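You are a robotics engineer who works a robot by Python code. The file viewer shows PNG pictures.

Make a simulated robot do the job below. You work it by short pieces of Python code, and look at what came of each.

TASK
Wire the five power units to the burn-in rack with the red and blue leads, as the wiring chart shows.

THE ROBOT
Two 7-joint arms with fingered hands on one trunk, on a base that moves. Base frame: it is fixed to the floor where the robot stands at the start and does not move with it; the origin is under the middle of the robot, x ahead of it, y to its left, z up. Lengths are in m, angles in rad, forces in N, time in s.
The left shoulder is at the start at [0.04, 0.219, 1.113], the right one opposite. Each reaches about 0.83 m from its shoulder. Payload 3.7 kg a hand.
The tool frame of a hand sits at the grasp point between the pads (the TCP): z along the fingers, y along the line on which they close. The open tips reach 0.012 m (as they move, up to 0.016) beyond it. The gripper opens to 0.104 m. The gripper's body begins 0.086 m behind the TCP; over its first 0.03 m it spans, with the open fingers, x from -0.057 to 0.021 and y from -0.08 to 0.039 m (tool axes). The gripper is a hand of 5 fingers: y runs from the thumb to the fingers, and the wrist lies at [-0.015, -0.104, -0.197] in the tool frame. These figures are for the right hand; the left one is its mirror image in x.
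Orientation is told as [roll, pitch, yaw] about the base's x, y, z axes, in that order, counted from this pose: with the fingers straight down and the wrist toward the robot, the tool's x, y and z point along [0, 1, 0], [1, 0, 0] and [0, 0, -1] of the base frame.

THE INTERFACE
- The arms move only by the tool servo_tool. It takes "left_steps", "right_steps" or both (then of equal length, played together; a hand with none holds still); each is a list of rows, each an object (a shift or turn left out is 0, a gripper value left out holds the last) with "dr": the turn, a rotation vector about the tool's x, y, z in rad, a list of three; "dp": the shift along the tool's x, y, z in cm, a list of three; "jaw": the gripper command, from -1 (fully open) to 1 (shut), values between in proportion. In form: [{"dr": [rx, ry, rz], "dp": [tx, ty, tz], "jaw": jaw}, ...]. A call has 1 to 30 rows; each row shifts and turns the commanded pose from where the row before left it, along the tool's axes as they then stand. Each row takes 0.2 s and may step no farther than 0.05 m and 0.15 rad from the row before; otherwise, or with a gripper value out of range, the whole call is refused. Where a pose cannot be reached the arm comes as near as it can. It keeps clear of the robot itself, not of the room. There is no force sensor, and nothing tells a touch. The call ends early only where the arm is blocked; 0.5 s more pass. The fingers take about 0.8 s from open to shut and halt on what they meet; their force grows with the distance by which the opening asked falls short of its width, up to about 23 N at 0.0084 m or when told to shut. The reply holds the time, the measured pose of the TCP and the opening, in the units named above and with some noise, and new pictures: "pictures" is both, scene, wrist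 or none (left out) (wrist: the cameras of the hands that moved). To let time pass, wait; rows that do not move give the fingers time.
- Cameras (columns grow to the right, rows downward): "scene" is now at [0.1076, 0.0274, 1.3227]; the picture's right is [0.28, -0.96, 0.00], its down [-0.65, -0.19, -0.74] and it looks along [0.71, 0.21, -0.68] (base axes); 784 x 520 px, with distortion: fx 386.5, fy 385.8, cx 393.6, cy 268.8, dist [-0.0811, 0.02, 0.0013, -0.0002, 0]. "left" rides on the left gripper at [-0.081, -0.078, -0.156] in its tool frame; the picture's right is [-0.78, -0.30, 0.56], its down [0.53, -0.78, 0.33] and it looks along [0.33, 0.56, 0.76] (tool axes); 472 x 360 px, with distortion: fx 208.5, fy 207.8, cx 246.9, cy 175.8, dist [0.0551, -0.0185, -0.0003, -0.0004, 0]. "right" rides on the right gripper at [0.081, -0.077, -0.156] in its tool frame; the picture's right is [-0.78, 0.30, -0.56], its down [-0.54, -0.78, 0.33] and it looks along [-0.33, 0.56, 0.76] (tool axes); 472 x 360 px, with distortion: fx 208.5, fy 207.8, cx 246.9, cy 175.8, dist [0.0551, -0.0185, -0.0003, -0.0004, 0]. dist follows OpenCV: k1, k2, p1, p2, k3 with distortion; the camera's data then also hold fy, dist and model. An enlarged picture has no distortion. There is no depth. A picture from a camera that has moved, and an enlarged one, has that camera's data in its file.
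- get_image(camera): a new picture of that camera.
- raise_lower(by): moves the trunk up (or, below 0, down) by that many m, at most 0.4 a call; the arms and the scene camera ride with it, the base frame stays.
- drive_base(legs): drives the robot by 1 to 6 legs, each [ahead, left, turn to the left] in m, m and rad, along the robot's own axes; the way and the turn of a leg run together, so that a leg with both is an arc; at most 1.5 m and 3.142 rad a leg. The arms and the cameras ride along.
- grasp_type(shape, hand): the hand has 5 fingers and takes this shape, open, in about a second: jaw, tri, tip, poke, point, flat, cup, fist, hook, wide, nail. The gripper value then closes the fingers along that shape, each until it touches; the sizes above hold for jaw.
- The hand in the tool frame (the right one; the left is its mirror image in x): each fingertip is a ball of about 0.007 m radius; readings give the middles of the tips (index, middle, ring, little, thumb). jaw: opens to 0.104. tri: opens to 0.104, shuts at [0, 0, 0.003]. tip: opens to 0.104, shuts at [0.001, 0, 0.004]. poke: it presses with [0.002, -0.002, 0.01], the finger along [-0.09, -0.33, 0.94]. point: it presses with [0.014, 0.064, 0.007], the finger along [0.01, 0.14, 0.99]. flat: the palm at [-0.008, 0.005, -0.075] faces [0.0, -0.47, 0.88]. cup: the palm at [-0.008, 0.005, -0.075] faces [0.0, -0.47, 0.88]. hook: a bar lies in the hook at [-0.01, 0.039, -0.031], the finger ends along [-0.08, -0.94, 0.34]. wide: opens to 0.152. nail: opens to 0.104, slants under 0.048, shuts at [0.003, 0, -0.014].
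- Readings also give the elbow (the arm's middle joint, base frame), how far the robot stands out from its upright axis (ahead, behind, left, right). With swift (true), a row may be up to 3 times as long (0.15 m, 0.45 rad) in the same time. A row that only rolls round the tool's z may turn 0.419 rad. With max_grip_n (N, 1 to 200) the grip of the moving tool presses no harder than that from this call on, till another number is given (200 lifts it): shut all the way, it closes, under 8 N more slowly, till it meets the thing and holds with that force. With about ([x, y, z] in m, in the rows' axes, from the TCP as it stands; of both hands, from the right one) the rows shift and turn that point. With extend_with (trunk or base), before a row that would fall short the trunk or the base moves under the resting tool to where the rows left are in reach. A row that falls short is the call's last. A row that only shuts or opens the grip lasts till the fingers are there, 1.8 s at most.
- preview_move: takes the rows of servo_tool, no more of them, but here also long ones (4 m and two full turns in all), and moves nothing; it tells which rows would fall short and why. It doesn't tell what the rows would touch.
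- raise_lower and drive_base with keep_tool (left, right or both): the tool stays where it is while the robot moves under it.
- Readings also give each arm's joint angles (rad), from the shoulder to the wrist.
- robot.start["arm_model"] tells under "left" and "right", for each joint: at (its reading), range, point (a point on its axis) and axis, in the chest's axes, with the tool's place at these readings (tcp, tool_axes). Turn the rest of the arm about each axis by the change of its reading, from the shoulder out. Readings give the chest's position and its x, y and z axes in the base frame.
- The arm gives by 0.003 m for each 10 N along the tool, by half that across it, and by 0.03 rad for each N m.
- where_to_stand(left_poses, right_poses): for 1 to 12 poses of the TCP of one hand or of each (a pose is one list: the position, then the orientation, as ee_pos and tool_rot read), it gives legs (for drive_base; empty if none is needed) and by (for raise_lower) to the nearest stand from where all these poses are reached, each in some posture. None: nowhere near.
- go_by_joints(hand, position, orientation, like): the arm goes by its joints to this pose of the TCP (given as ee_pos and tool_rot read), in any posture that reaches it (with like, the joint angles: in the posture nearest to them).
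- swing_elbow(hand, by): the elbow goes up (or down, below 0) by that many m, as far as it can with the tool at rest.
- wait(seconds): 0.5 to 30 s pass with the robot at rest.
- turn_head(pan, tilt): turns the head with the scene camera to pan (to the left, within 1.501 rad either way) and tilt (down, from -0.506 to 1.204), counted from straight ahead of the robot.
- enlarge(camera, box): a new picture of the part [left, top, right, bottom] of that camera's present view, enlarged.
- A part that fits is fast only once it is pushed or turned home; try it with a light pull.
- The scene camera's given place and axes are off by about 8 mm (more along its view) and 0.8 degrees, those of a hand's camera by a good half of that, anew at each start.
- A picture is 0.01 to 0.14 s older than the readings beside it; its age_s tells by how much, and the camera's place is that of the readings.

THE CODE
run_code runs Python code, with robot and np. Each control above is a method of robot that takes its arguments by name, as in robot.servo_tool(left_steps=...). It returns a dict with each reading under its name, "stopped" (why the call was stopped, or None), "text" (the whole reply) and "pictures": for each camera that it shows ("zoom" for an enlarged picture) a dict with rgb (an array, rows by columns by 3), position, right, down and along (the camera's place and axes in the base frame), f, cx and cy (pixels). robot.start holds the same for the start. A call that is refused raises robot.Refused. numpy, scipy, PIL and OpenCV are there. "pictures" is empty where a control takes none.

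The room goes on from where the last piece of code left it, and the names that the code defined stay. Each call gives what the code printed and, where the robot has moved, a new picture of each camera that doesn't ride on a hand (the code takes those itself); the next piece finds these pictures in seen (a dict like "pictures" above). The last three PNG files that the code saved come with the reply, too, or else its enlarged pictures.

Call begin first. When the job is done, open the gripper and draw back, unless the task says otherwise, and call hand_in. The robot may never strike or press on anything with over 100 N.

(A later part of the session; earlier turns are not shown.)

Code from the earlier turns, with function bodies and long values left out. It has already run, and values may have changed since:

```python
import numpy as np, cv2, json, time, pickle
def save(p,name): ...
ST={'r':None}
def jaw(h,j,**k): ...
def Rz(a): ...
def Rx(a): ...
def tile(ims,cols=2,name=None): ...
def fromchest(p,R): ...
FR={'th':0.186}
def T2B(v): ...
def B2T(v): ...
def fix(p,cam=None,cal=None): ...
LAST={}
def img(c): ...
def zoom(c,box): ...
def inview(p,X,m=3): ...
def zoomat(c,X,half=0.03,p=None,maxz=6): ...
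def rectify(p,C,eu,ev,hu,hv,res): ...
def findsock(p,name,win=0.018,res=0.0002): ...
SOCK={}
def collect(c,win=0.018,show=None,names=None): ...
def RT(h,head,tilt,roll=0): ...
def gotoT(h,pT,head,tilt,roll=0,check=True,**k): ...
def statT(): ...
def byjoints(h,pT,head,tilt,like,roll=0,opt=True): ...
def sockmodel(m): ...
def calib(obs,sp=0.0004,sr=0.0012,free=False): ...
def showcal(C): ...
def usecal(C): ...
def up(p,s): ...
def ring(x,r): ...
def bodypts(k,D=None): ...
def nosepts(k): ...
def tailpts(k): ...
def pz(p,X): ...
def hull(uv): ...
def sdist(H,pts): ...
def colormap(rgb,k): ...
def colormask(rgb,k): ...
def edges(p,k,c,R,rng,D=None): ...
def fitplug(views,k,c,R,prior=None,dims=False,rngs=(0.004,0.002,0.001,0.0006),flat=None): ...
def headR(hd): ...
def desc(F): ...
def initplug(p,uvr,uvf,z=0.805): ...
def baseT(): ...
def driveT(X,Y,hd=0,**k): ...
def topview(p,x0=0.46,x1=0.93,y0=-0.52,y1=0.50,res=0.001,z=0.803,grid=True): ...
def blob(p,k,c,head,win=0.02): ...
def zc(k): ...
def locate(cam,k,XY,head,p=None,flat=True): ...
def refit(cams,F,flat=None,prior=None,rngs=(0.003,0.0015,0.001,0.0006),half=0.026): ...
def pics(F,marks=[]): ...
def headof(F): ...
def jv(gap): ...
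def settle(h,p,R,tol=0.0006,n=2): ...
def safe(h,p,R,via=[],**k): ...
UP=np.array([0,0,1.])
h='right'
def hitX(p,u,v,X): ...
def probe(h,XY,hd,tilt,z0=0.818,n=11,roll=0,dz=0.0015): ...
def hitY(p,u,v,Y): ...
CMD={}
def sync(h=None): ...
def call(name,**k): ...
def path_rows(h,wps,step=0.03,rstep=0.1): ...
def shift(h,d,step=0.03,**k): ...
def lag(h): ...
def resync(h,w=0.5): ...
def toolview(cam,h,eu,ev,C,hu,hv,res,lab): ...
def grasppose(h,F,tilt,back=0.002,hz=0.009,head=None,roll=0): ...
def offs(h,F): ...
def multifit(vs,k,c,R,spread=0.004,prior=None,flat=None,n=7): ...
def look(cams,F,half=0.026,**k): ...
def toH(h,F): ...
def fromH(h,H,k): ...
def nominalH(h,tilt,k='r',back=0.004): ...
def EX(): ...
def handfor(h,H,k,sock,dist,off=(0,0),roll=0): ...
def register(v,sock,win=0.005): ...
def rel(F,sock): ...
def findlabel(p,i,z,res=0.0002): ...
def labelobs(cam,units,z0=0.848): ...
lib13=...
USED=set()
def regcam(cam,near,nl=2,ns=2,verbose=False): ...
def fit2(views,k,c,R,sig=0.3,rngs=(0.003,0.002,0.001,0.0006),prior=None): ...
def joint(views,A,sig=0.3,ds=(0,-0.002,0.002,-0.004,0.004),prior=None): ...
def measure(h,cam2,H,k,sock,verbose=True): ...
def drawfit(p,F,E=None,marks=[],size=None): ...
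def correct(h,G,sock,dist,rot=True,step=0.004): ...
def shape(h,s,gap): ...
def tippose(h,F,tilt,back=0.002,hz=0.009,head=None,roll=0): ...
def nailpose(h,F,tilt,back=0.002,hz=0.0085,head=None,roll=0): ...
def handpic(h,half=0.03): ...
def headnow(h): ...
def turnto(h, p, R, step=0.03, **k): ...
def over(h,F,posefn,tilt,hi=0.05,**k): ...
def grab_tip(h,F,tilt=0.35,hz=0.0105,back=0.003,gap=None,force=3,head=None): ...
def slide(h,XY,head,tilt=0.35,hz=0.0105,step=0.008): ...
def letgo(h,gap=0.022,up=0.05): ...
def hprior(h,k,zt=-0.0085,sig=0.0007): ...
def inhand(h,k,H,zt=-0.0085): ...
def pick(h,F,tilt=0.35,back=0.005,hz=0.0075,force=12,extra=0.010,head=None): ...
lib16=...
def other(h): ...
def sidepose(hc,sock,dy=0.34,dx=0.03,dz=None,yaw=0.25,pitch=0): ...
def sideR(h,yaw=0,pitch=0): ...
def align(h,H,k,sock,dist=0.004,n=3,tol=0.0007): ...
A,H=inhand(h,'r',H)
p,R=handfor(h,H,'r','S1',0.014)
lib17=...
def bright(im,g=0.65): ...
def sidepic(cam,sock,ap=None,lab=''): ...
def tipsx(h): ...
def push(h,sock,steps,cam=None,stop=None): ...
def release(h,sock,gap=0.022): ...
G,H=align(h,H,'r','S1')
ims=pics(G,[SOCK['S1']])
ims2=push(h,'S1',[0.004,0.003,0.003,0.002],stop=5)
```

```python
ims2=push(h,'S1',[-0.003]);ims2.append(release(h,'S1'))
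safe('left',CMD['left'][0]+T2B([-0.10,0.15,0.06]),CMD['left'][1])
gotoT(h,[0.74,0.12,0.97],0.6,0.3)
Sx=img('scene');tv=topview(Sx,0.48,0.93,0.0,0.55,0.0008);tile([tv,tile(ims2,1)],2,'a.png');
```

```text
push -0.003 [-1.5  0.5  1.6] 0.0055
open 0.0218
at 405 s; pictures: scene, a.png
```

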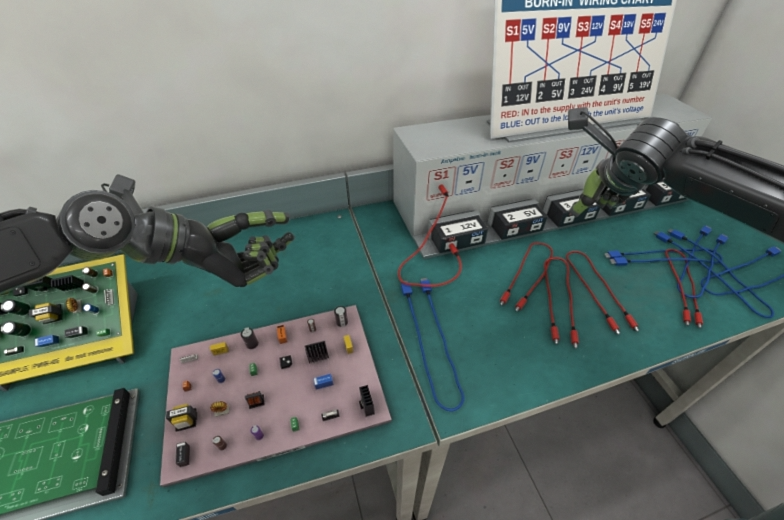

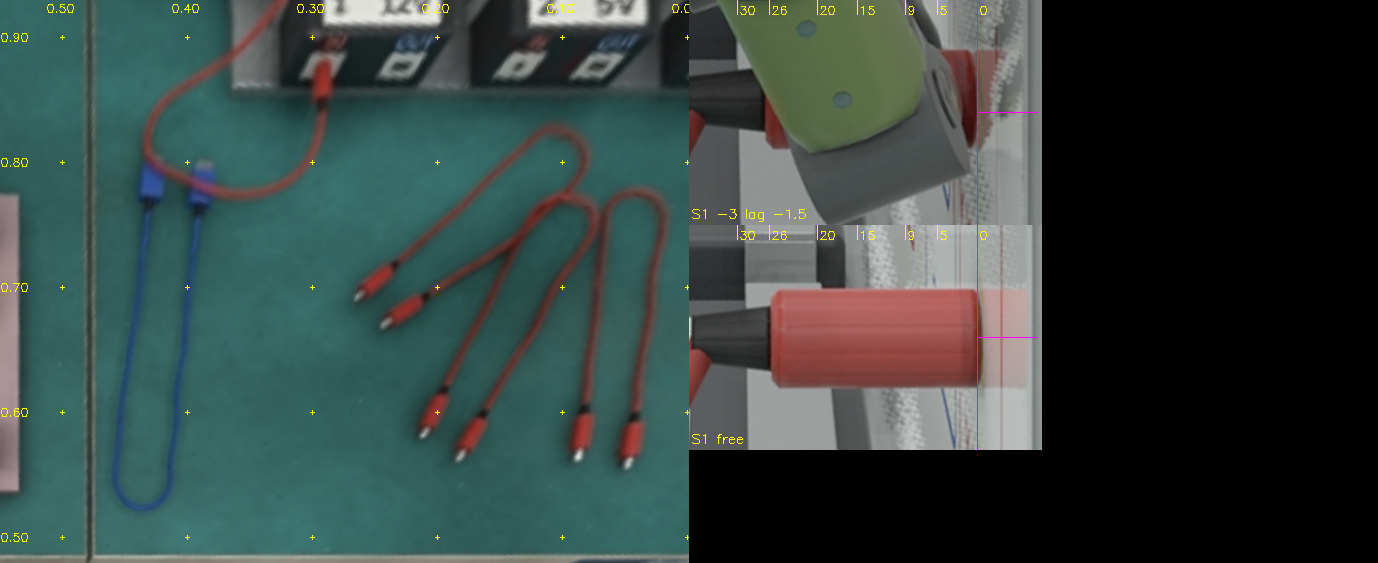

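```python
driveT(0.21,0.50);call('turn_head',pan=-0.35,tilt=0.8)
F=locate('scene','r',(0.703,0.248),2.27);print(desc(F));ims=[]
G=grab_tip(h,F);ims.append(handpic(h))
slide(h,(0.685,0.315),1.9);letgo(h)
F=look([h],dict(G,c=T2B([0.684,0.318,zc('r')]),R=headR(1.9)),flat=zc('r'));print(desc(F));ims+=pics(F)
F2=locate('scene','r',(0.685,0.318),1.9);print(desc(F2));ims+=pics(F2)
tile(ims,3,'a.png');
```

```text
c [0.7015 0.252  0.8053] head 2.285 pitch(up) 0.012 roll 0.034 inl [108] rms [0.117]
!! goto err right [ 0.0008  0.0019 -0.0022] [ 0.0017 -0.0026 -0.0029]
tip grab gap 0.0025 [-0.3 -0.  -0.3  0.6 -0.8 -3.4]
slid gap 0.0019 [-0.7  0.2 -0.3 -1.3  3.8  0.1]
c [0.6821 0.3167 0.8053] head 2.102 pitch(up) -0.002 roll 0.001 inl [60] rms [0.067]
c [0.6832 0.3171 0.8054] head 2.115 pitch(up) 0.006 roll -0.001 inl [115] rms [0.065]
at 424 s; pictures: scene, a.png
```

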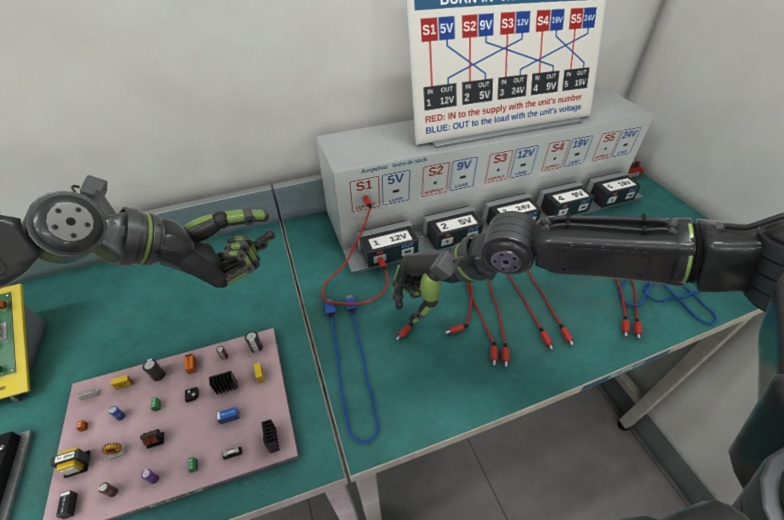

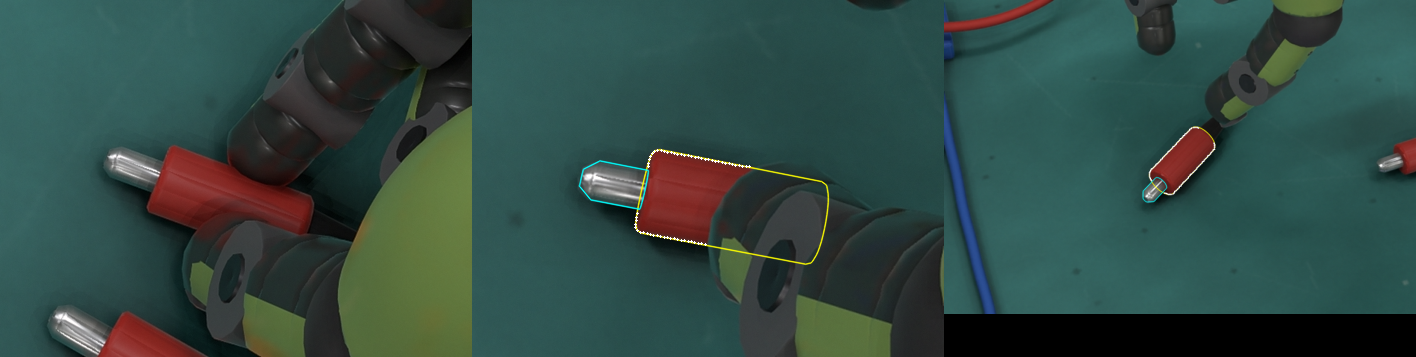

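```python
lib18 = r'''
def carry(h,H,k,sock,force=22,zc_=None,side={},via=None):
    S=B2T(SOCK[sock]);p,R=handfor(h,H,k,sock,0.04);s=1 if h=='right' else -1
    zc_=zc_ or max(S[2]+0.0,0.86);c=B2T(CMD[h][0])
    if c[2]<zc_-0.02: shift(h,UP*min(0.04,zc_-c[2]),step=0.015)
    a0=(s*headnow(h)+1.6)%(2*np.pi)-1.6;pT=B2T(p);c=B2T(CMD[h][0])
    if via is None:
        mid=(c+pT)/2;mid[2]=zc_;via=[(T2B(mid),Rz(s*a0/2)@R),(T2B([pT[0]-0.02,pT[1],zc_]),R)]
    safe(h,p,R,via=via,step=0.02)
    if ST['r'][h+'_finger_gap']<0.003: raise RuntimeError('plug lost')
    jaw(h,1,max_grip_n=force);call('wait',seconds=0.5);resync(h,0.5)
    A,H=inhand(h,k,H,-0.008 if k=='r' else None);print(rel(A,sock),offs(h,A))
    if A['inl'][0]<35: save(pics(A)[0],'fail.png');raise RuntimeError('weak in-hand fit')
    HH[h]=H
    if side is not None: safe(other(h),*sidepose(other(h),sock,**side))
    p,R=handfor(h,H,k,sock,0.012);safe(h,p,R,step=0.01);call('wait',seconds=0.5)
    return H
HH={}
'''
open('lib18.py','w').write(lib18); exec(lib18)
H,ims=pick(h,F2,tilt=0.3)
H=carry(h,H,'r','I2');statT()
G,H=align(h,H,'r','I2');tile(pics(G,[SOCK['I2']])+[LAST['right'],LAST['left']],2,'a.png');
```

```text
pick lag [-0.6  0.6  0.1] gap 0.0075 0.0067
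c [0.6812 0.3158 0.8236] head 2.144 pitch(up) -0.015 roll 0.000 inl [68] rms [0.104] plug in tool [ 5.3 -3.6 -7.6] axis [ 0.951 -0.034  0.308]; tips along/side/up [[-4.4, 12.0, 5.5], [-4.6, -8.5, 7.4]] gap 0.0057
tip-sock [-38.4  -2.9  -0.6] yaw -0.055 pitch -0.042 roll -0.007 inl [67] plug in tool [ 6.5 -0.4 -6.6] axis [0.937 0.018 0.35 ]; tips along/side/up [[-4.1, 8.3, 4.7], [-6.1, -11.2, 6.4]] gap 0.0047
left [0.7824 0.3274 0.9103] head 0.301 tilt -1.513 roll -1.568 gap 0.0199 q [ 1.41  0.15 -1.86  1.17  2.13 -0.37  2.43] elb [0.56 0.74 1.12]
right [0.8127 0.1568 0.8193] head 0.015 tilt 0.361 roll 0.001 gap 0.0047 q [ 1.13  0.66 -1.42  1.32  0.56 -1.56  2.41] elb [0.49 0.1  1.06]
base [0.2103 0.5018] -0.007 out [0.614, 0.335, 0.32, 0.47] chest z 1.174 t 446.6
right ['lab2:4', 'lab3:4', 'S2'] shift [-0.5  1.1  0.8] res 0.12 | left ['lab2:4', 'lab1:2', 'S2', 'L2'] shift [ 0.6 -0.2  0.4] res 0.08
   tip-sock [-12.7   3.3   2. ] yaw 0.026 pitch 0.010 roll -0.015 inl [58, 36] off [0.21 0.12] H [ 6.8 -1.4 -7.9] [ 0.939 -0.011  0.344]
right ['lab2:4', 'lab3:4', 'S2'] shift [ 0.   0.5 -0.1] res 0.11 | left ['lab2:4', 'lab1:2', 'S2', 'L2'] shift [ 0.5 -0.3  0.5] res 0.09
   tip-sock [-4.  -0.7 -0.7] yaw 0.001 pitch -0.002 roll -0.026 inl [57, 40] off [0.11 0.16] H [ 5.6 -2.7 -8.7] [ 0.939 -0.008  0.343]
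right ['lab2:4', 'lab3:4', 'S2'] shift [-0.5  1.7 -0.5] res 0.11 | left ['lab2:4', 'lab1:2', 'S2', 'L2'] shift [ 0.6 -0.2  0.4] res 0.09
   tip-sock [-4.3  0.3 -0.1] yaw 0.001 pitch -0.001 roll -0.033 inl [62, 38] off [0.06 0.19] H [ 6.3 -1.6 -7.7] [ 0.94  -0.008  0.342]
at 449 s; pictures: scene, a.png
```

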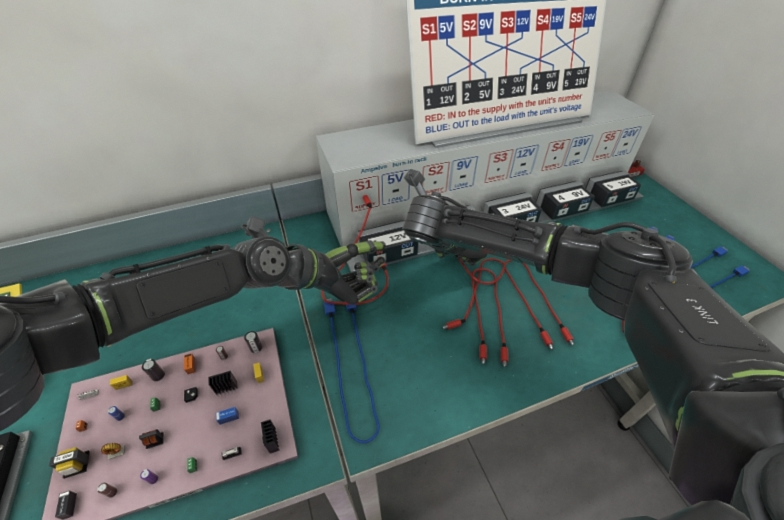

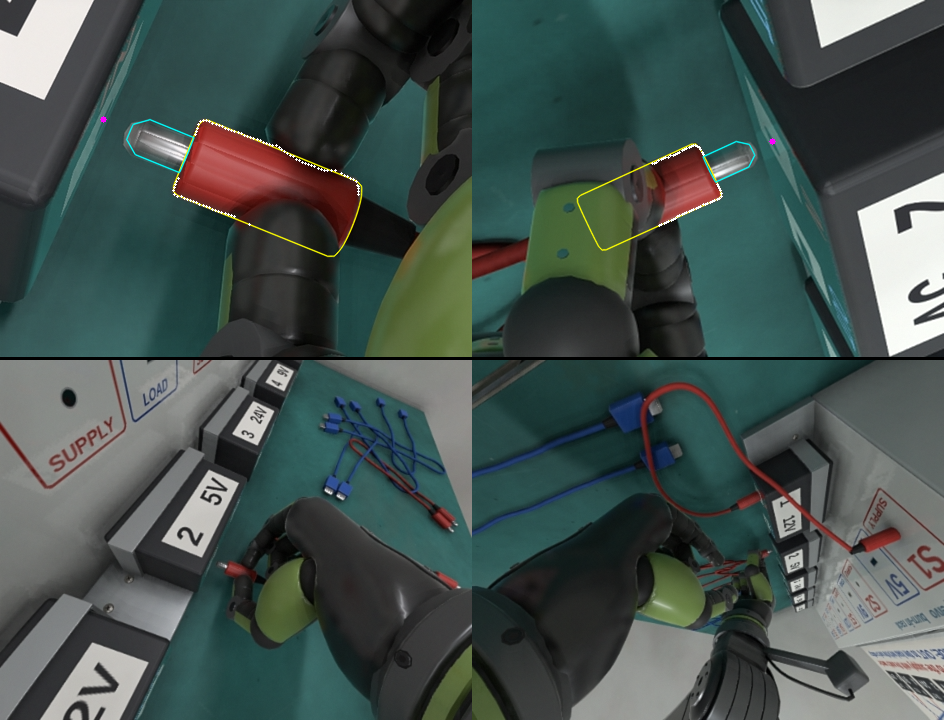

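```python
resync(h,0.7)
ims2=push(h,'I2',[0.008,0.005,0.003,0.003],stop=4.5);tile(ims2,4,'b.png');
```

```text
push 0.008 [0.1 0.9 1. ] 0.0043
push 0.005 [2.8 0.5 2.3] 0.0043
push 0.003 [5.9 3.1 1.5] 0.0046
at 453 s; pictures: scene, b.png
```

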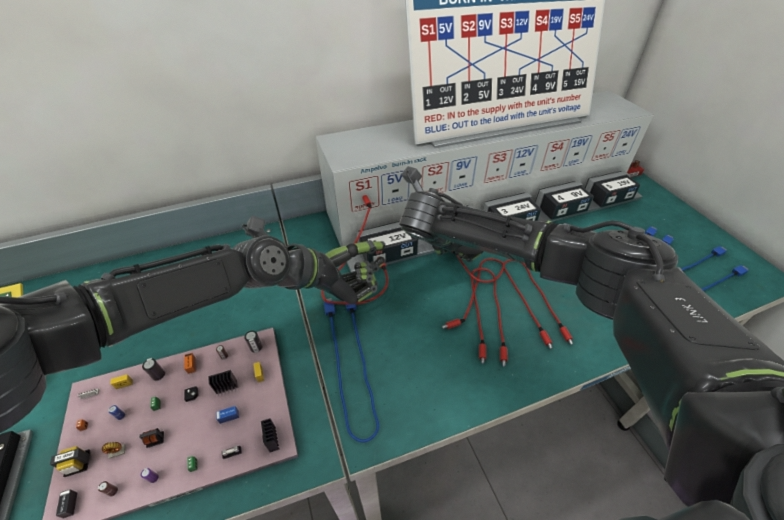

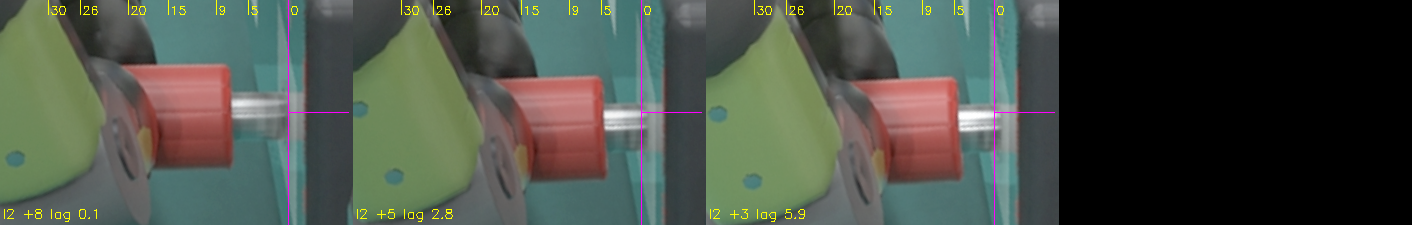

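```python
ims=[handpic(h)];print(lag(h),tipsx(h))
shift(h,T2B([0,-0.002,-0.0015]),step=0.002);call('wait',seconds=0.5);print(lag(h));ims2=[sidepic('left','I2')]
ims2+=push(h,'I2',[0.002]);ims.append(handpic(h));print(lag(h),tipsx(h))
tile(ims,2,'a.png');tile(ims2,4,'b.png');
```

```text
[ 5.9  3.1  1.5  0.9 -1.8  3.9] [[4.2, 7.9, -12.5], [0.7, -10.9, -15.6]]
[ 5.5  1.5  0.3  1.9 -0.8 -0.1]
push 0.002 [ 4.5 -0.4  1.2] 0.0048
[ 4.5 -0.4  1.2  1.9 -0.8  1.9] [[4.2, 7.9, -12.5], [-1.1, -9.9, -15.9]]
at 456 s; pictures: scene, a.png, b.png
```

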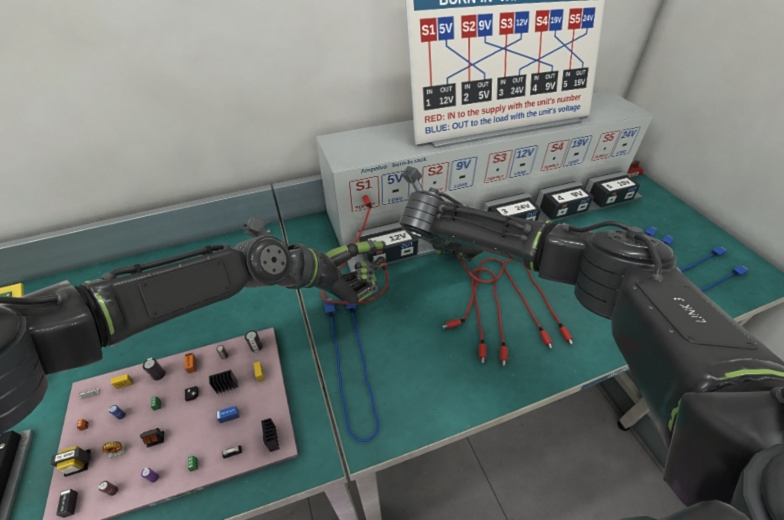

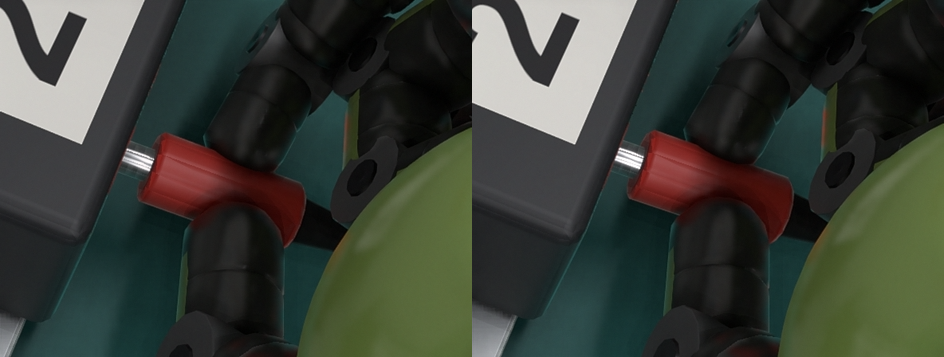

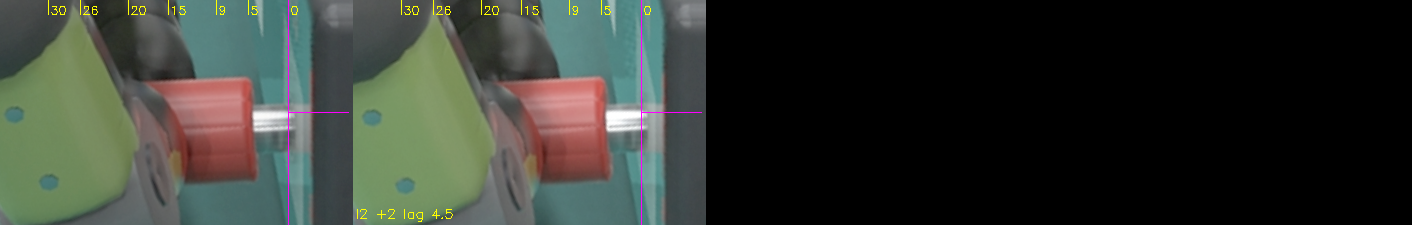

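```python
shift(h,T2B([-0.005,0.0015,0]),step=0.002);call('wait',seconds=0.5);print(lag(h),tipsx(h))
G,H=measure(h,'left',H,'r','I2');tile(pics(G,[SOCK['I2']]),2,'a.png');print(B2T(G['c']-SOCK['I2'])*1000)
```

```text
[ 0.6 -0.1  1.4  1.9  1.2  2.9] [[4.2, 7.9, -12.5], [0.8, -10.5, -15.8]]
right ['lab2:4', 'lab3:4', 'S2'] shift [-0.4  1.6  0.9] res 0.10 | left ['lab2:4', 'lab1:2', 'S2', 'L2'] shift [0.4 0.1 0.4] res 0.13
   tip-sock [ 4.5 -0.6 -0.4] yaw 0.040 pitch 0.048 roll -0.041 inl [61, 37] off [0.08 0.35] H [ 3.1 -0.2 -9.1] [ 0.954 -0.05   0.296]
[-17.4405  -1.4363  -1.4283]
at 457 s; pictures: scene, a.png
```

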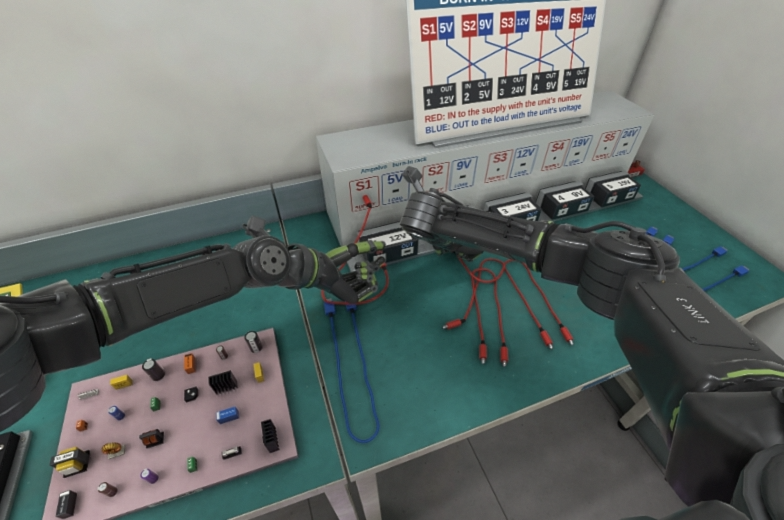

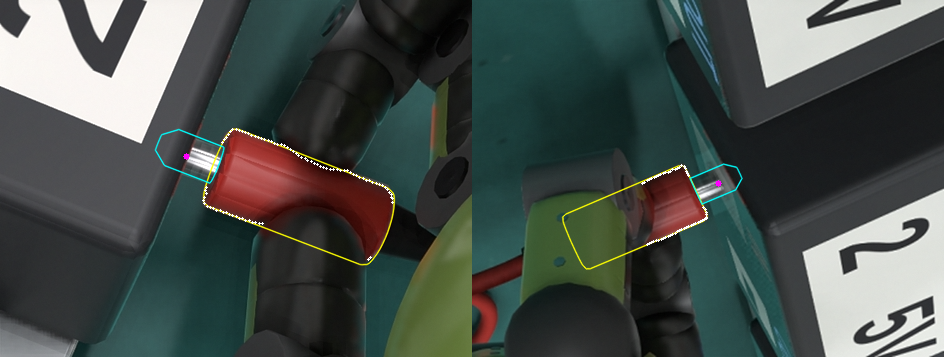

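```python
shift(h,T2B([0,0.0017,0.0017]),step=0.002);call('wait',seconds=0.5)
G,H=measure(h,'left',H,'r','I2');print(B2T(G['c']-SOCK['I2'])*1000,lag(h))
ims2=[]
for i in range(2):
    shift(h,T2B([0.003,0.0005,0.0002]),step=0.002);call('wait',seconds=0.5);print(lag(h),tipsx(h));ims2.append(sidepic('left','I2'))
tile(ims2,4,'b.png');
```

```text
right ['lab2:4', 'lab3:4', 'S2'] shift [0.2 0.4 0.5] res 0.10 | left ['lab2:4', 'lab1:2', 'S2', 'L2'] shift [0.4 0.2 0.4] res 0.13
   tip-sock [ 4.5 -0.6 -0.7] yaw 0.034 pitch 0.028 roll -0.041 inl [59, 49] off [0.23 0.66] H [ 2.6 -1.2 -9.1] [ 0.949 -0.042  0.312]
[-17.4479  -1.3582  -1.2909] [ 0.8  1.4  2.4  1.9 -1.8  0.9]
[ 3.3  2.2  0.   0.9 -2.8  3.9] [[4.2, 7.9, -12.5], [0.8, -10.5, -15.8]]
[ 5.2  2.1  1.8  2.9 -2.8  5.9] [[4.2, 7.9, -12.5], [-1.1, -11.8, -15.8]]
at 461 s; pictures: scene, b.png
```

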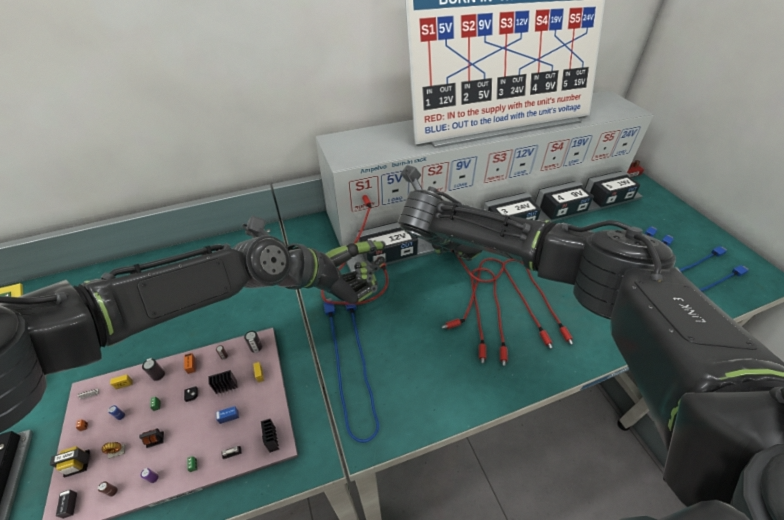

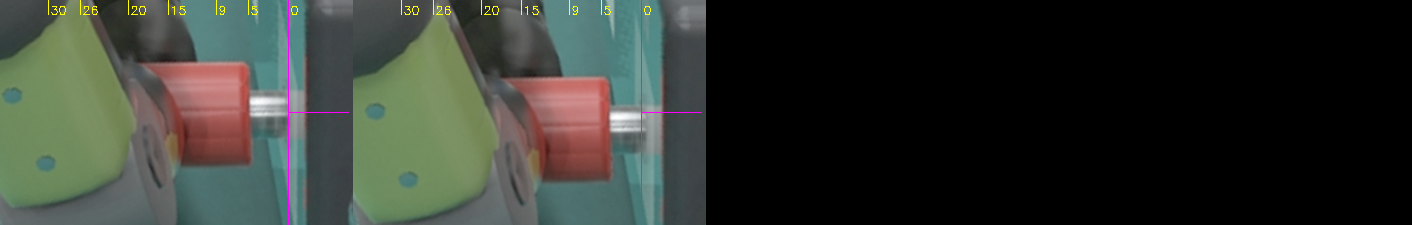

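```python
ims2=[]
for i in range(2):
    shift(h,T2B([0.003,0.0003,0.0002]),step=0.003);call('wait',seconds=0.5);l=lag(h);print(l,tipsx(h),ST['r']['right_finger_gap']);ims2.append(sidepic('left','I2'))
    if l[0]>7.5: break
tile(ims2,4,'b.png');
```

```text
[ 5.3  1.6  2.1  2.9 -2.8  3.9] [[4.2, 7.9, -12.5], [0.8, -10.5, -15.6]] 0.0046
[ 7.8  1.7  2.3  2.9 -4.8  5.9] [[4.2, 7.9, -12.5], [0.8, -10.5, -15.6]] 0.0047
at 463 s; pictures: scene, b.png
```

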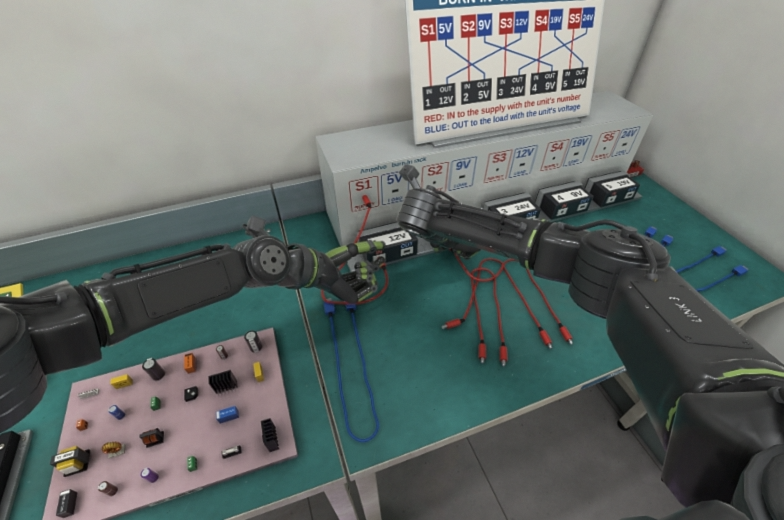

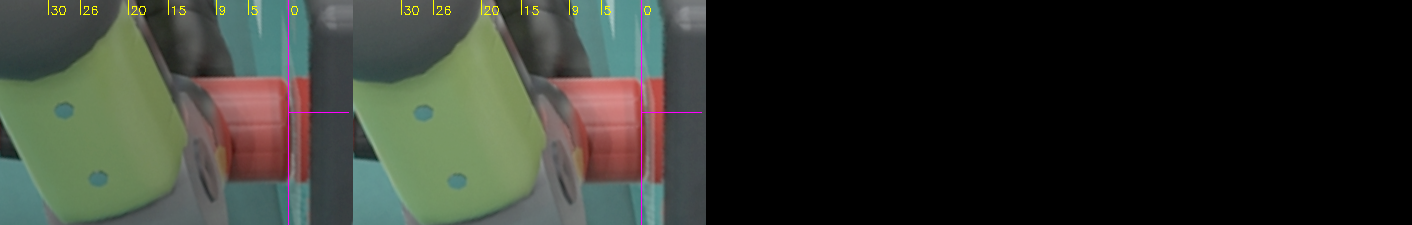

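```python
def unload(h,sock,pull=0.002):
    l=lag(h)/1000;shift(h,T2B([-l[0]-pull,-0.6*l[1],-0.6*l[2]]),step=0.003);call('wait',seconds=0.5);l=lag(h);print('pull',l[:3])
    im=sidepic(other(h),sock,lab='pull lag %.1f'%l[0]);shift(h,T2B([pull*0.7,0,0]));return im
ims2=[unload(h,'I2'),release(h,'I2')]
safe('left',CMD['left'][0]+T2B([-0.04,0.2,0.10]),CMD['left'][1])
gotoT(h,[0.74,-0.02,0.97],0.6,0.3)
Sx=img('scene');tv=topview(Sx,0.48,0.93,-0.1,0.5,0.0008);tile([tv,tile(ims2,1)],2,'a.png');
```

```text
pull [-1.   0.7  0.8]
open 0.023
!! goto err left [-0.0008 -0.0029  0.0006] [-0.0006 -0.0006 -0.0043]
!! goto err right [-0.0035 -0.0008  0.001 ] [-0.007  -0.0029 -0.0058]
at 474 s; pictures: scene, a.png
```

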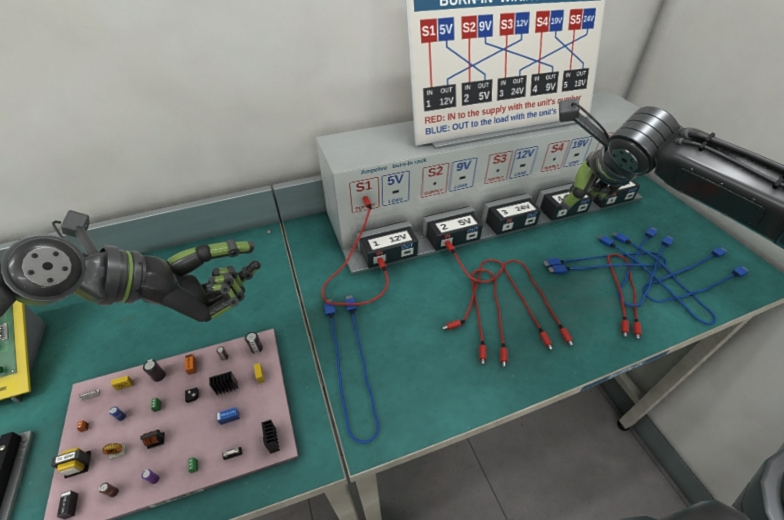

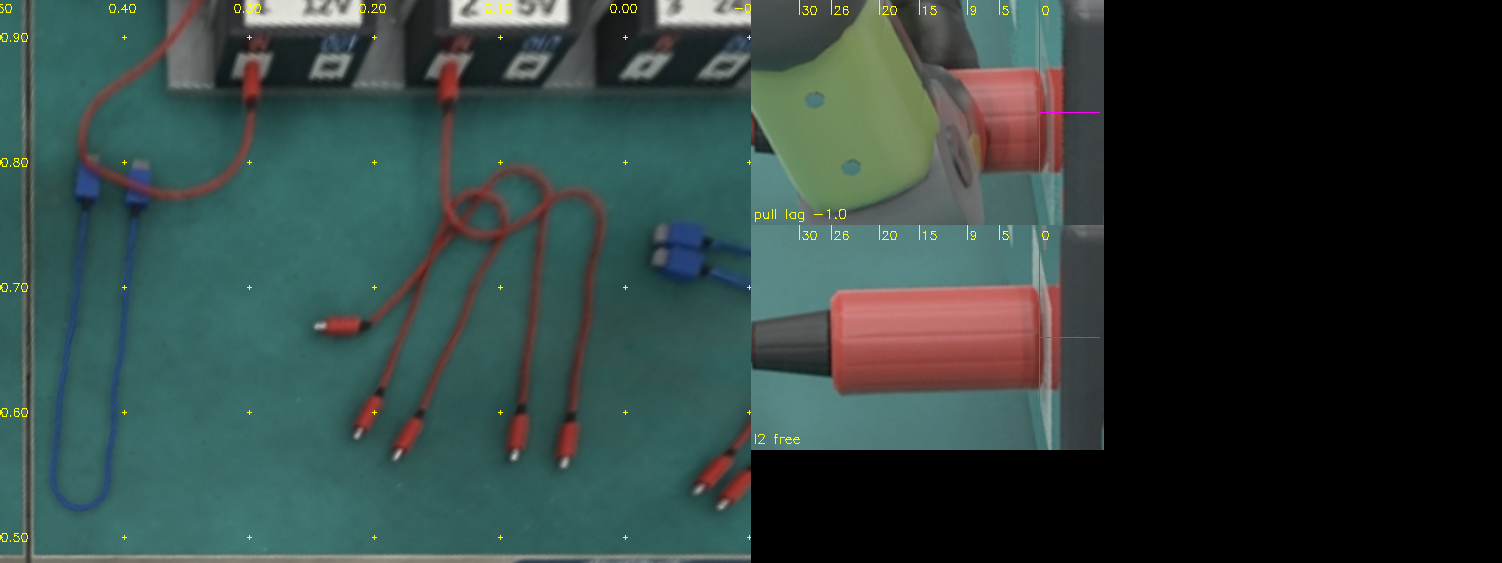

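```python
resync(h,0.8)
F=locate('scene','r',(0.668,0.225),1.6);print(desc(F))
H,ims=pick(h,F,tilt=0.35,back=0.006)
p,R=CMD[h];safe(h,p+T2B([0.02,0.06,0.07]),Rz(-0.2)@R,step=0.015)
tile(ims+[img(h)],3,'a.png');
```

```text
c [0.6667 0.2283 0.8054] head 1.597 pitch(up) 0.004 roll -0.001 inl [115] rms [0.061]
pick lag [-0.9  1.   0.6] gap 0.007 0.0066
c [0.6629 0.2264 0.8247] head 1.633 pitch(up) -0.052 roll 0.005 inl [80] rms [0.092] plug in tool [ 4.6 -2.6 -7.3] axis [ 0.92  -0.049  0.389]; tips along/side/up [[-3.7, 11.4, 4.4], [-4.4, -10.9, 7.0]] gap 0.0054
at 485 s; pictures: scene, a.png
```

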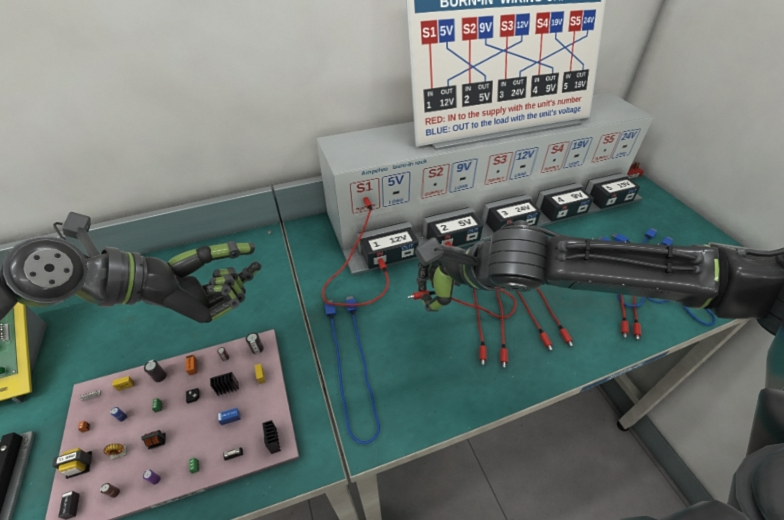

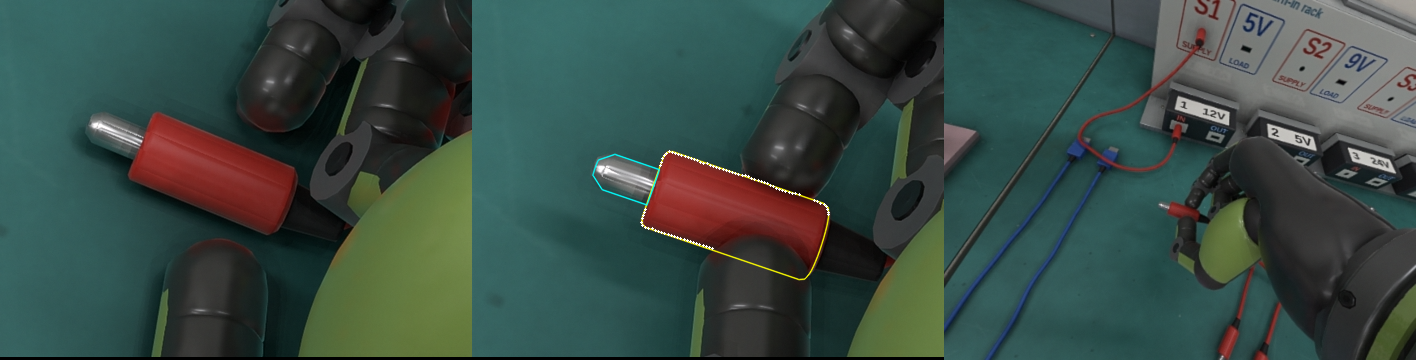

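```python
H=carry(h,H,'r','S2',side=dict(dz=0.14,dx=0.035));statT()
G,H=align(h,H,'r','S2');tile(pics(G,[SOCK['S2']])+[LAST['right'],LAST['left']],2,'a.png');
```

```text
tip-sock [-39.5  -2.7   3. ] yaw -0.056 pitch 0.060 roll 0.004 inl [71] plug in tool [ 6.6 -0.9 -6.6] axis [0.943 0.009 0.334]; tips along/side/up [[-4.5, 9.8, 4.6], [-5.2, -11.2, 6.9]] gap 0.0044
!! goto err left [ 0.0027 -0.0023 -0.0008] [-0.0011  0.0014 -0.0003]
left [0.8486 0.3297 0.991 ] head -0.844 tilt 1.570 roll -1.569 gap 0.0199 q [ 1.48  0.05 -1.68  0.85  2.24 -0.68  2.26] elb [0.57 0.71 1.14]
right [0.8861 0.1561 0.9187] head 0.007 tilt 0.339 roll -0.004 gap 0.004 q [ 1.31  0.48 -1.26  0.97  0.55 -1.6   2.11] elb [0.53 0.15 1.1 ]
base [0.2103 0.5018] -0.007 out [0.688, 0.336, 0.285, 0.422] chest z 1.1728 t 495.0
right ['lab2:1', 'lab3:4'] shift [ 0.   0.6 -0.2] res 0.10 | left ['lab2:4', 'lab1:2'] shift [-0.2 -0.5  1.2] res 0.11
   tip-sock [-12.9  -0.8   0.4] yaw 0.003 pitch 0.012 roll -0.002 inl [68, 49] off [ 0.33 -0.01] H [ 7.7 -1.1 -8. ] [0.947 0.004 0.321]
right ['lab2:0', 'lab3:3'] shift [-0.6  0.2 -0.2] res 0.01 | left ['lab2:4', 'lab1:2'] shift [-0.3 -0.5  1.2] res 0.11
   tip-sock [-3.9  1.   0.3] yaw -0.001 pitch 0.005 roll -0.001 inl [69, 56] off [0.32 0.15] H [ 7.3 -2.2 -7.7] [0.945 0.008 0.328]
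right ['lab2:1', 'lab3:3'] shift [-1.3  0.9 -0.2] res 1.74 | left ['lab2:4', 'lab1:2'] shift [-0.2 -0.5  1.2] res 0.11
   tip-sock [-5.8  0.5 -0.4] yaw 0.018 pitch 0.017 roll -0.000 inl [71, 36] off [0.14 0.18] H [ 6.5 -0.  -8.2] [ 0.949 -0.011  0.316]
at 498 s; pictures: scene, a.png
```

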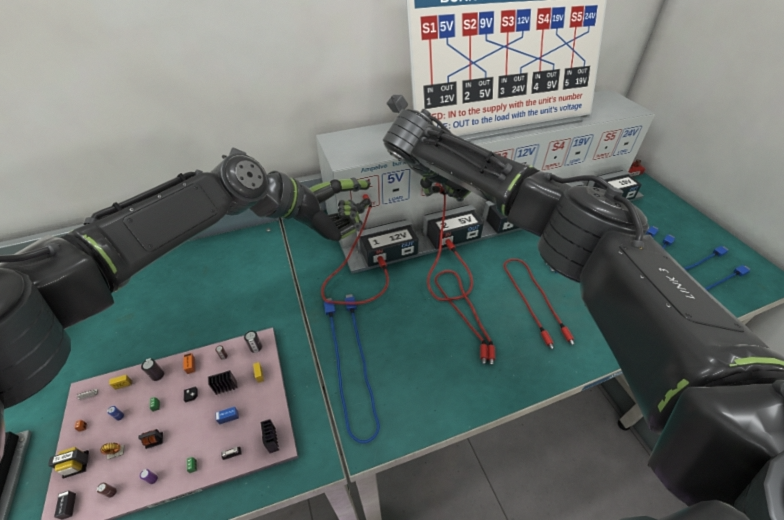

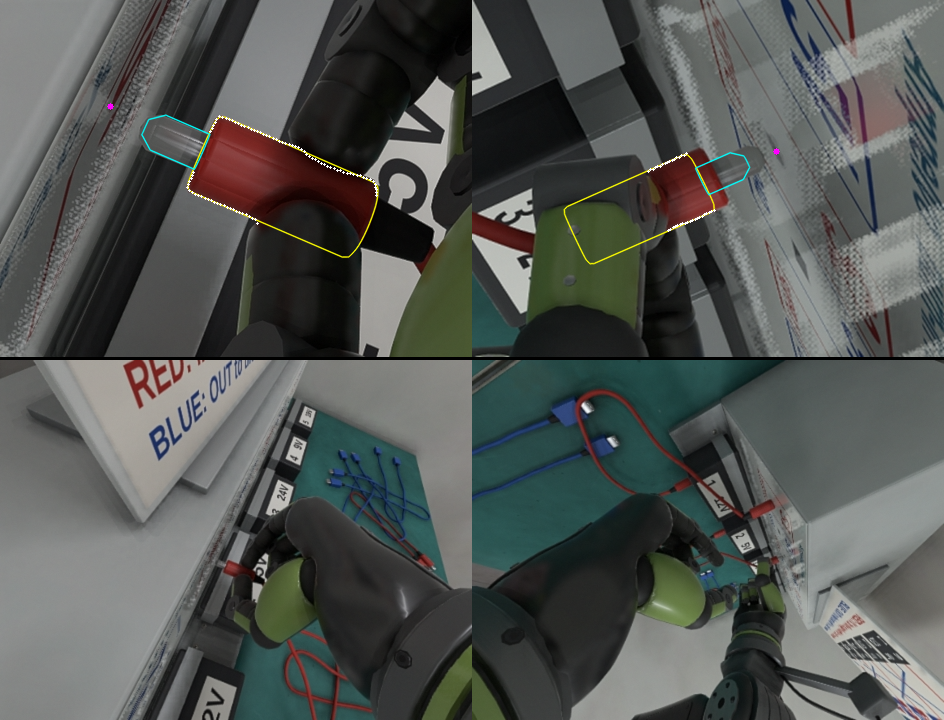

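```python
src=lib13[lib13.index('def regcam'):lib13.index('def fit2')]
src=src.replace("    s=least_squares(res,np.zeros(6),loss='soft_l1',f_scale=2.0);","""    while True:
        s=least_squares(res,np.zeros(6),loss='cauchy',f_scale=4.0);e_=np.abs(res(s.x)[:len(cons)])
        if len(cons)==0 or e_.max()<3.5: break
        cons.pop(int(e_.argmax()));got.append('drop')
    """)
lib19=src+r'''
def gapof(im,k):
    f=(255*(im/255.)**(1/0.65)).astype(np.uint8);m=colormask(f,k)[50:175];u0=288
    col=m.sum(0)>25
    j=np.where(col[:u0+4])[0]
    if len(j)==0: return None
    a=[x for x in j if x>100];
    if not a: return None
    a=a[0]
    while a<u0+4 and col[a:a+3].any(): a+=1
    return (u0-a)/8
def insert(h,k,sock,maxtot=0.026,maxlag=9.0):
    resync(h,0.7);cam=other(h);ims=[];tot=0;seated=False
    for d in [0.008,0.005,0.003,0.003,0.003,0.003,0.002]:
        if tot+d>maxtot+1e-6: break
        shift(h,T2B([d,0,0]),step=0.0025);call('wait',seconds=0.5);tot+=d;l=lag(h)
        ap,sh,p,i=regcam(cam,SOCK[sock],nl=1,ns=0);im=sidepic(cam,sock,ap);g=gapof(im,k)
        cv2.putText(im,'%s tot %.0f lag %.1f gap %s'%(sock,tot*1000,l[0],g),(2,218),0,0.45,(255,255,0),1);ims.append(im)
        print('tot',round(tot*1000),'lag',l[:3],'gap',g,'fingers',ST['r'][h+'_finger_gap'])
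        if seated: break
        if g is None or l[0]>maxlag or (tot>=0.013 and g>7.0): break
        if g<1.0:
            seated=True
            if l[0]>3: break
    return seated,ims
def unload(h,sock,pull=0.0025):
    l=lag(h)/1000;shift(h,T2B([-l[0]-pull,-0.6*l[1],-0.6*l[2]]),step=0.003);call('wait',seconds=0.5);l=lag(h);print('pull',l[:3])
    im=sidepic(other(h),sock,lab='pull lag %.1f'%l[0]);shift(h,T2B([pull*0.7,0,0]));return im
'''
open('lib19.py','w').write(lib19); exec(lib19)
ok,ims2=insert(h,'r','S2');print(ok);tile(ims2,4,'b.png');
```

```text
tot 8 lag [1.7 1.3 0.3] gap 6.375 fingers 0.0045
tot 13 lag [3.7 0.3 1.5] gap 4.0 fingers 0.0045
tot 16 lag [ 3.5  1.7 -0.2] gap 1.25 fingers 0.0045
tot 19 lag [4.7 0.5 0.1] gap -0.5 fingers 0.0045
True
at 504 s; pictures: scene, b.png
```

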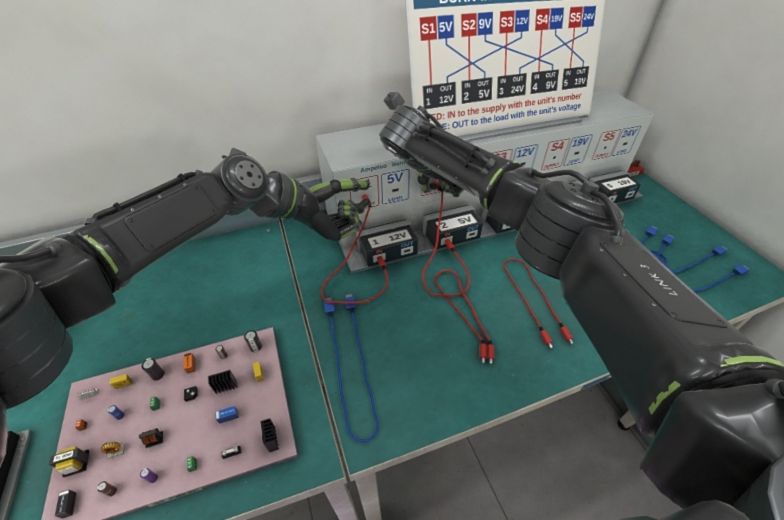

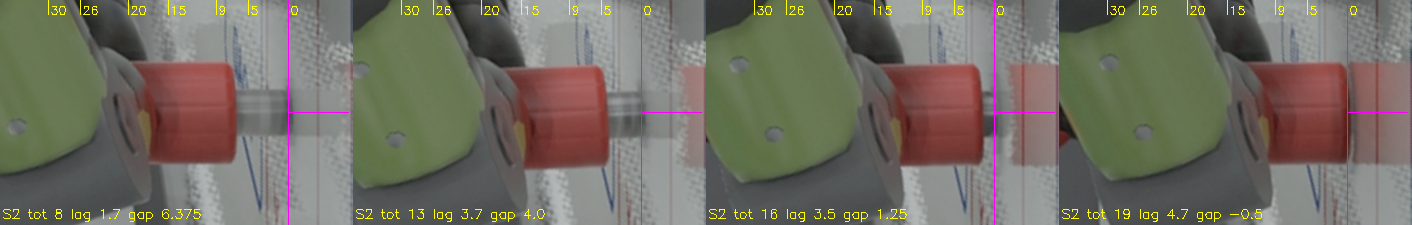

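```python
def finish(h,sock,gap=0.022):
    shift(h,T2B([0.0015,0,0]));ims=[unload(h,sock),release(h,sock,gap)];return ims
ims2=finish(h,'S2')
safe('left',CMD['left'][0]+T2B([-0.12,0.25,0.06]),CMD['left'][1])
gotoT(h,[0.74,-0.08,0.98],0.6,0.3)
Sx=img('scene');tv=topview(Sx,0.48,0.93,-0.1,0.5,0.0008);tile([tv,tile(ims2,1)],2,'a.png');
```

```text
pull [-2.2  1.6 -0.6]
open 0.0229
!! goto err left [ 0.0017 -0.0043 -0.0001] [ 0.      0.0008 -0.0003]
!! goto err right [ 0.0039 -0.0012  0.0027] [-0.0071 -0.0015 -0.0008]
at 515 s; pictures: scene, a.png
```

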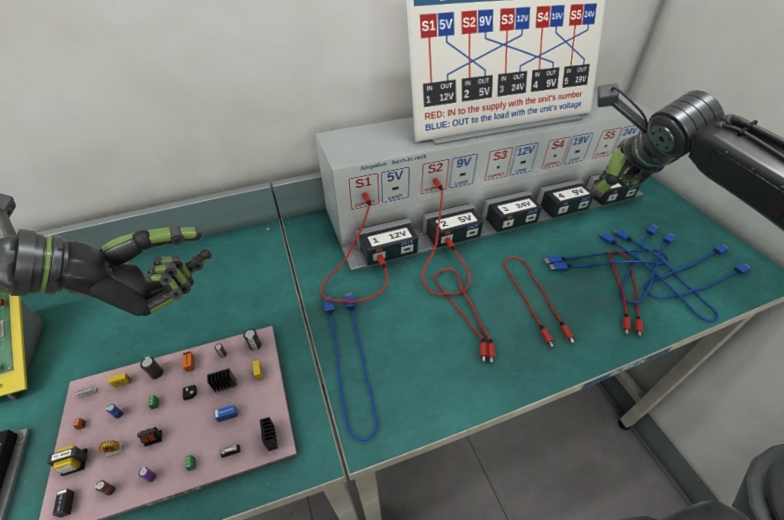

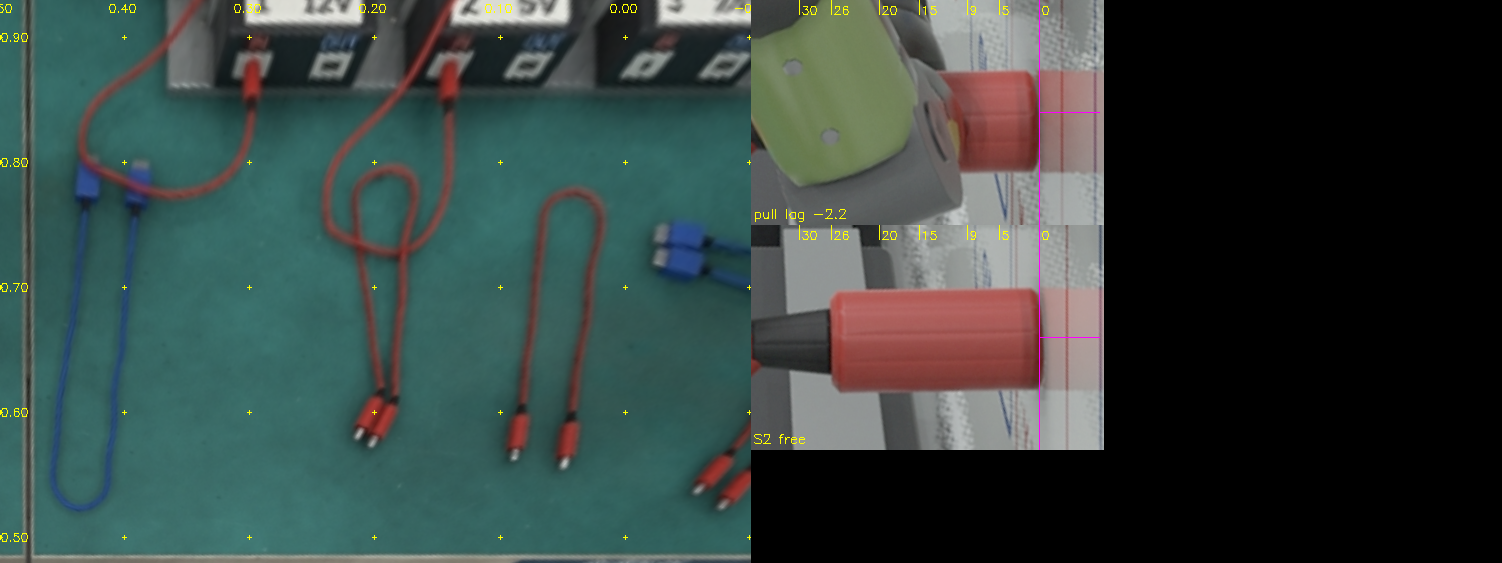

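```python
gotoT(h,[0.70,0.05,0.98],0.6,0.3);driveT(0.20,0.64);call('turn_head',pan=-0.35,tilt=0.8)
Sx=img('scene');zs=zoomat('scene',T2B([0.77,0.39,0.81]),0.07,Sx)
gotoT(h,[0.70,0.36,0.92],0.3,0.45);zr=zoomat(h,T2B([0.77,0.39,0.81]),0.06)
tile([zs,zr],2,'a.png');statT()
```

```text
left [0.7198 0.7157 1.0505] head -1.456 tilt 1.571 roll -1.570 gap 0.0199 q [ 1.66  0.96 -1.73  1.78  2.22 -0.71  2.32] elb [0.44 1.1  1.19]
right [0.6987 0.3582 0.9193] head 0.301 tilt 0.450 roll 0.003 gap 0.0229 q [ 1.06  0.92 -1.24  2.09  0.51 -1.81  2.39] elb [0.42 0.18 1.08]
base [0.204  0.6378] -0.007 out [0.53, 0.339, 0.538, 0.529] chest z 1.1691 t 522.7
at 523 s; pictures: scene, a.png
```

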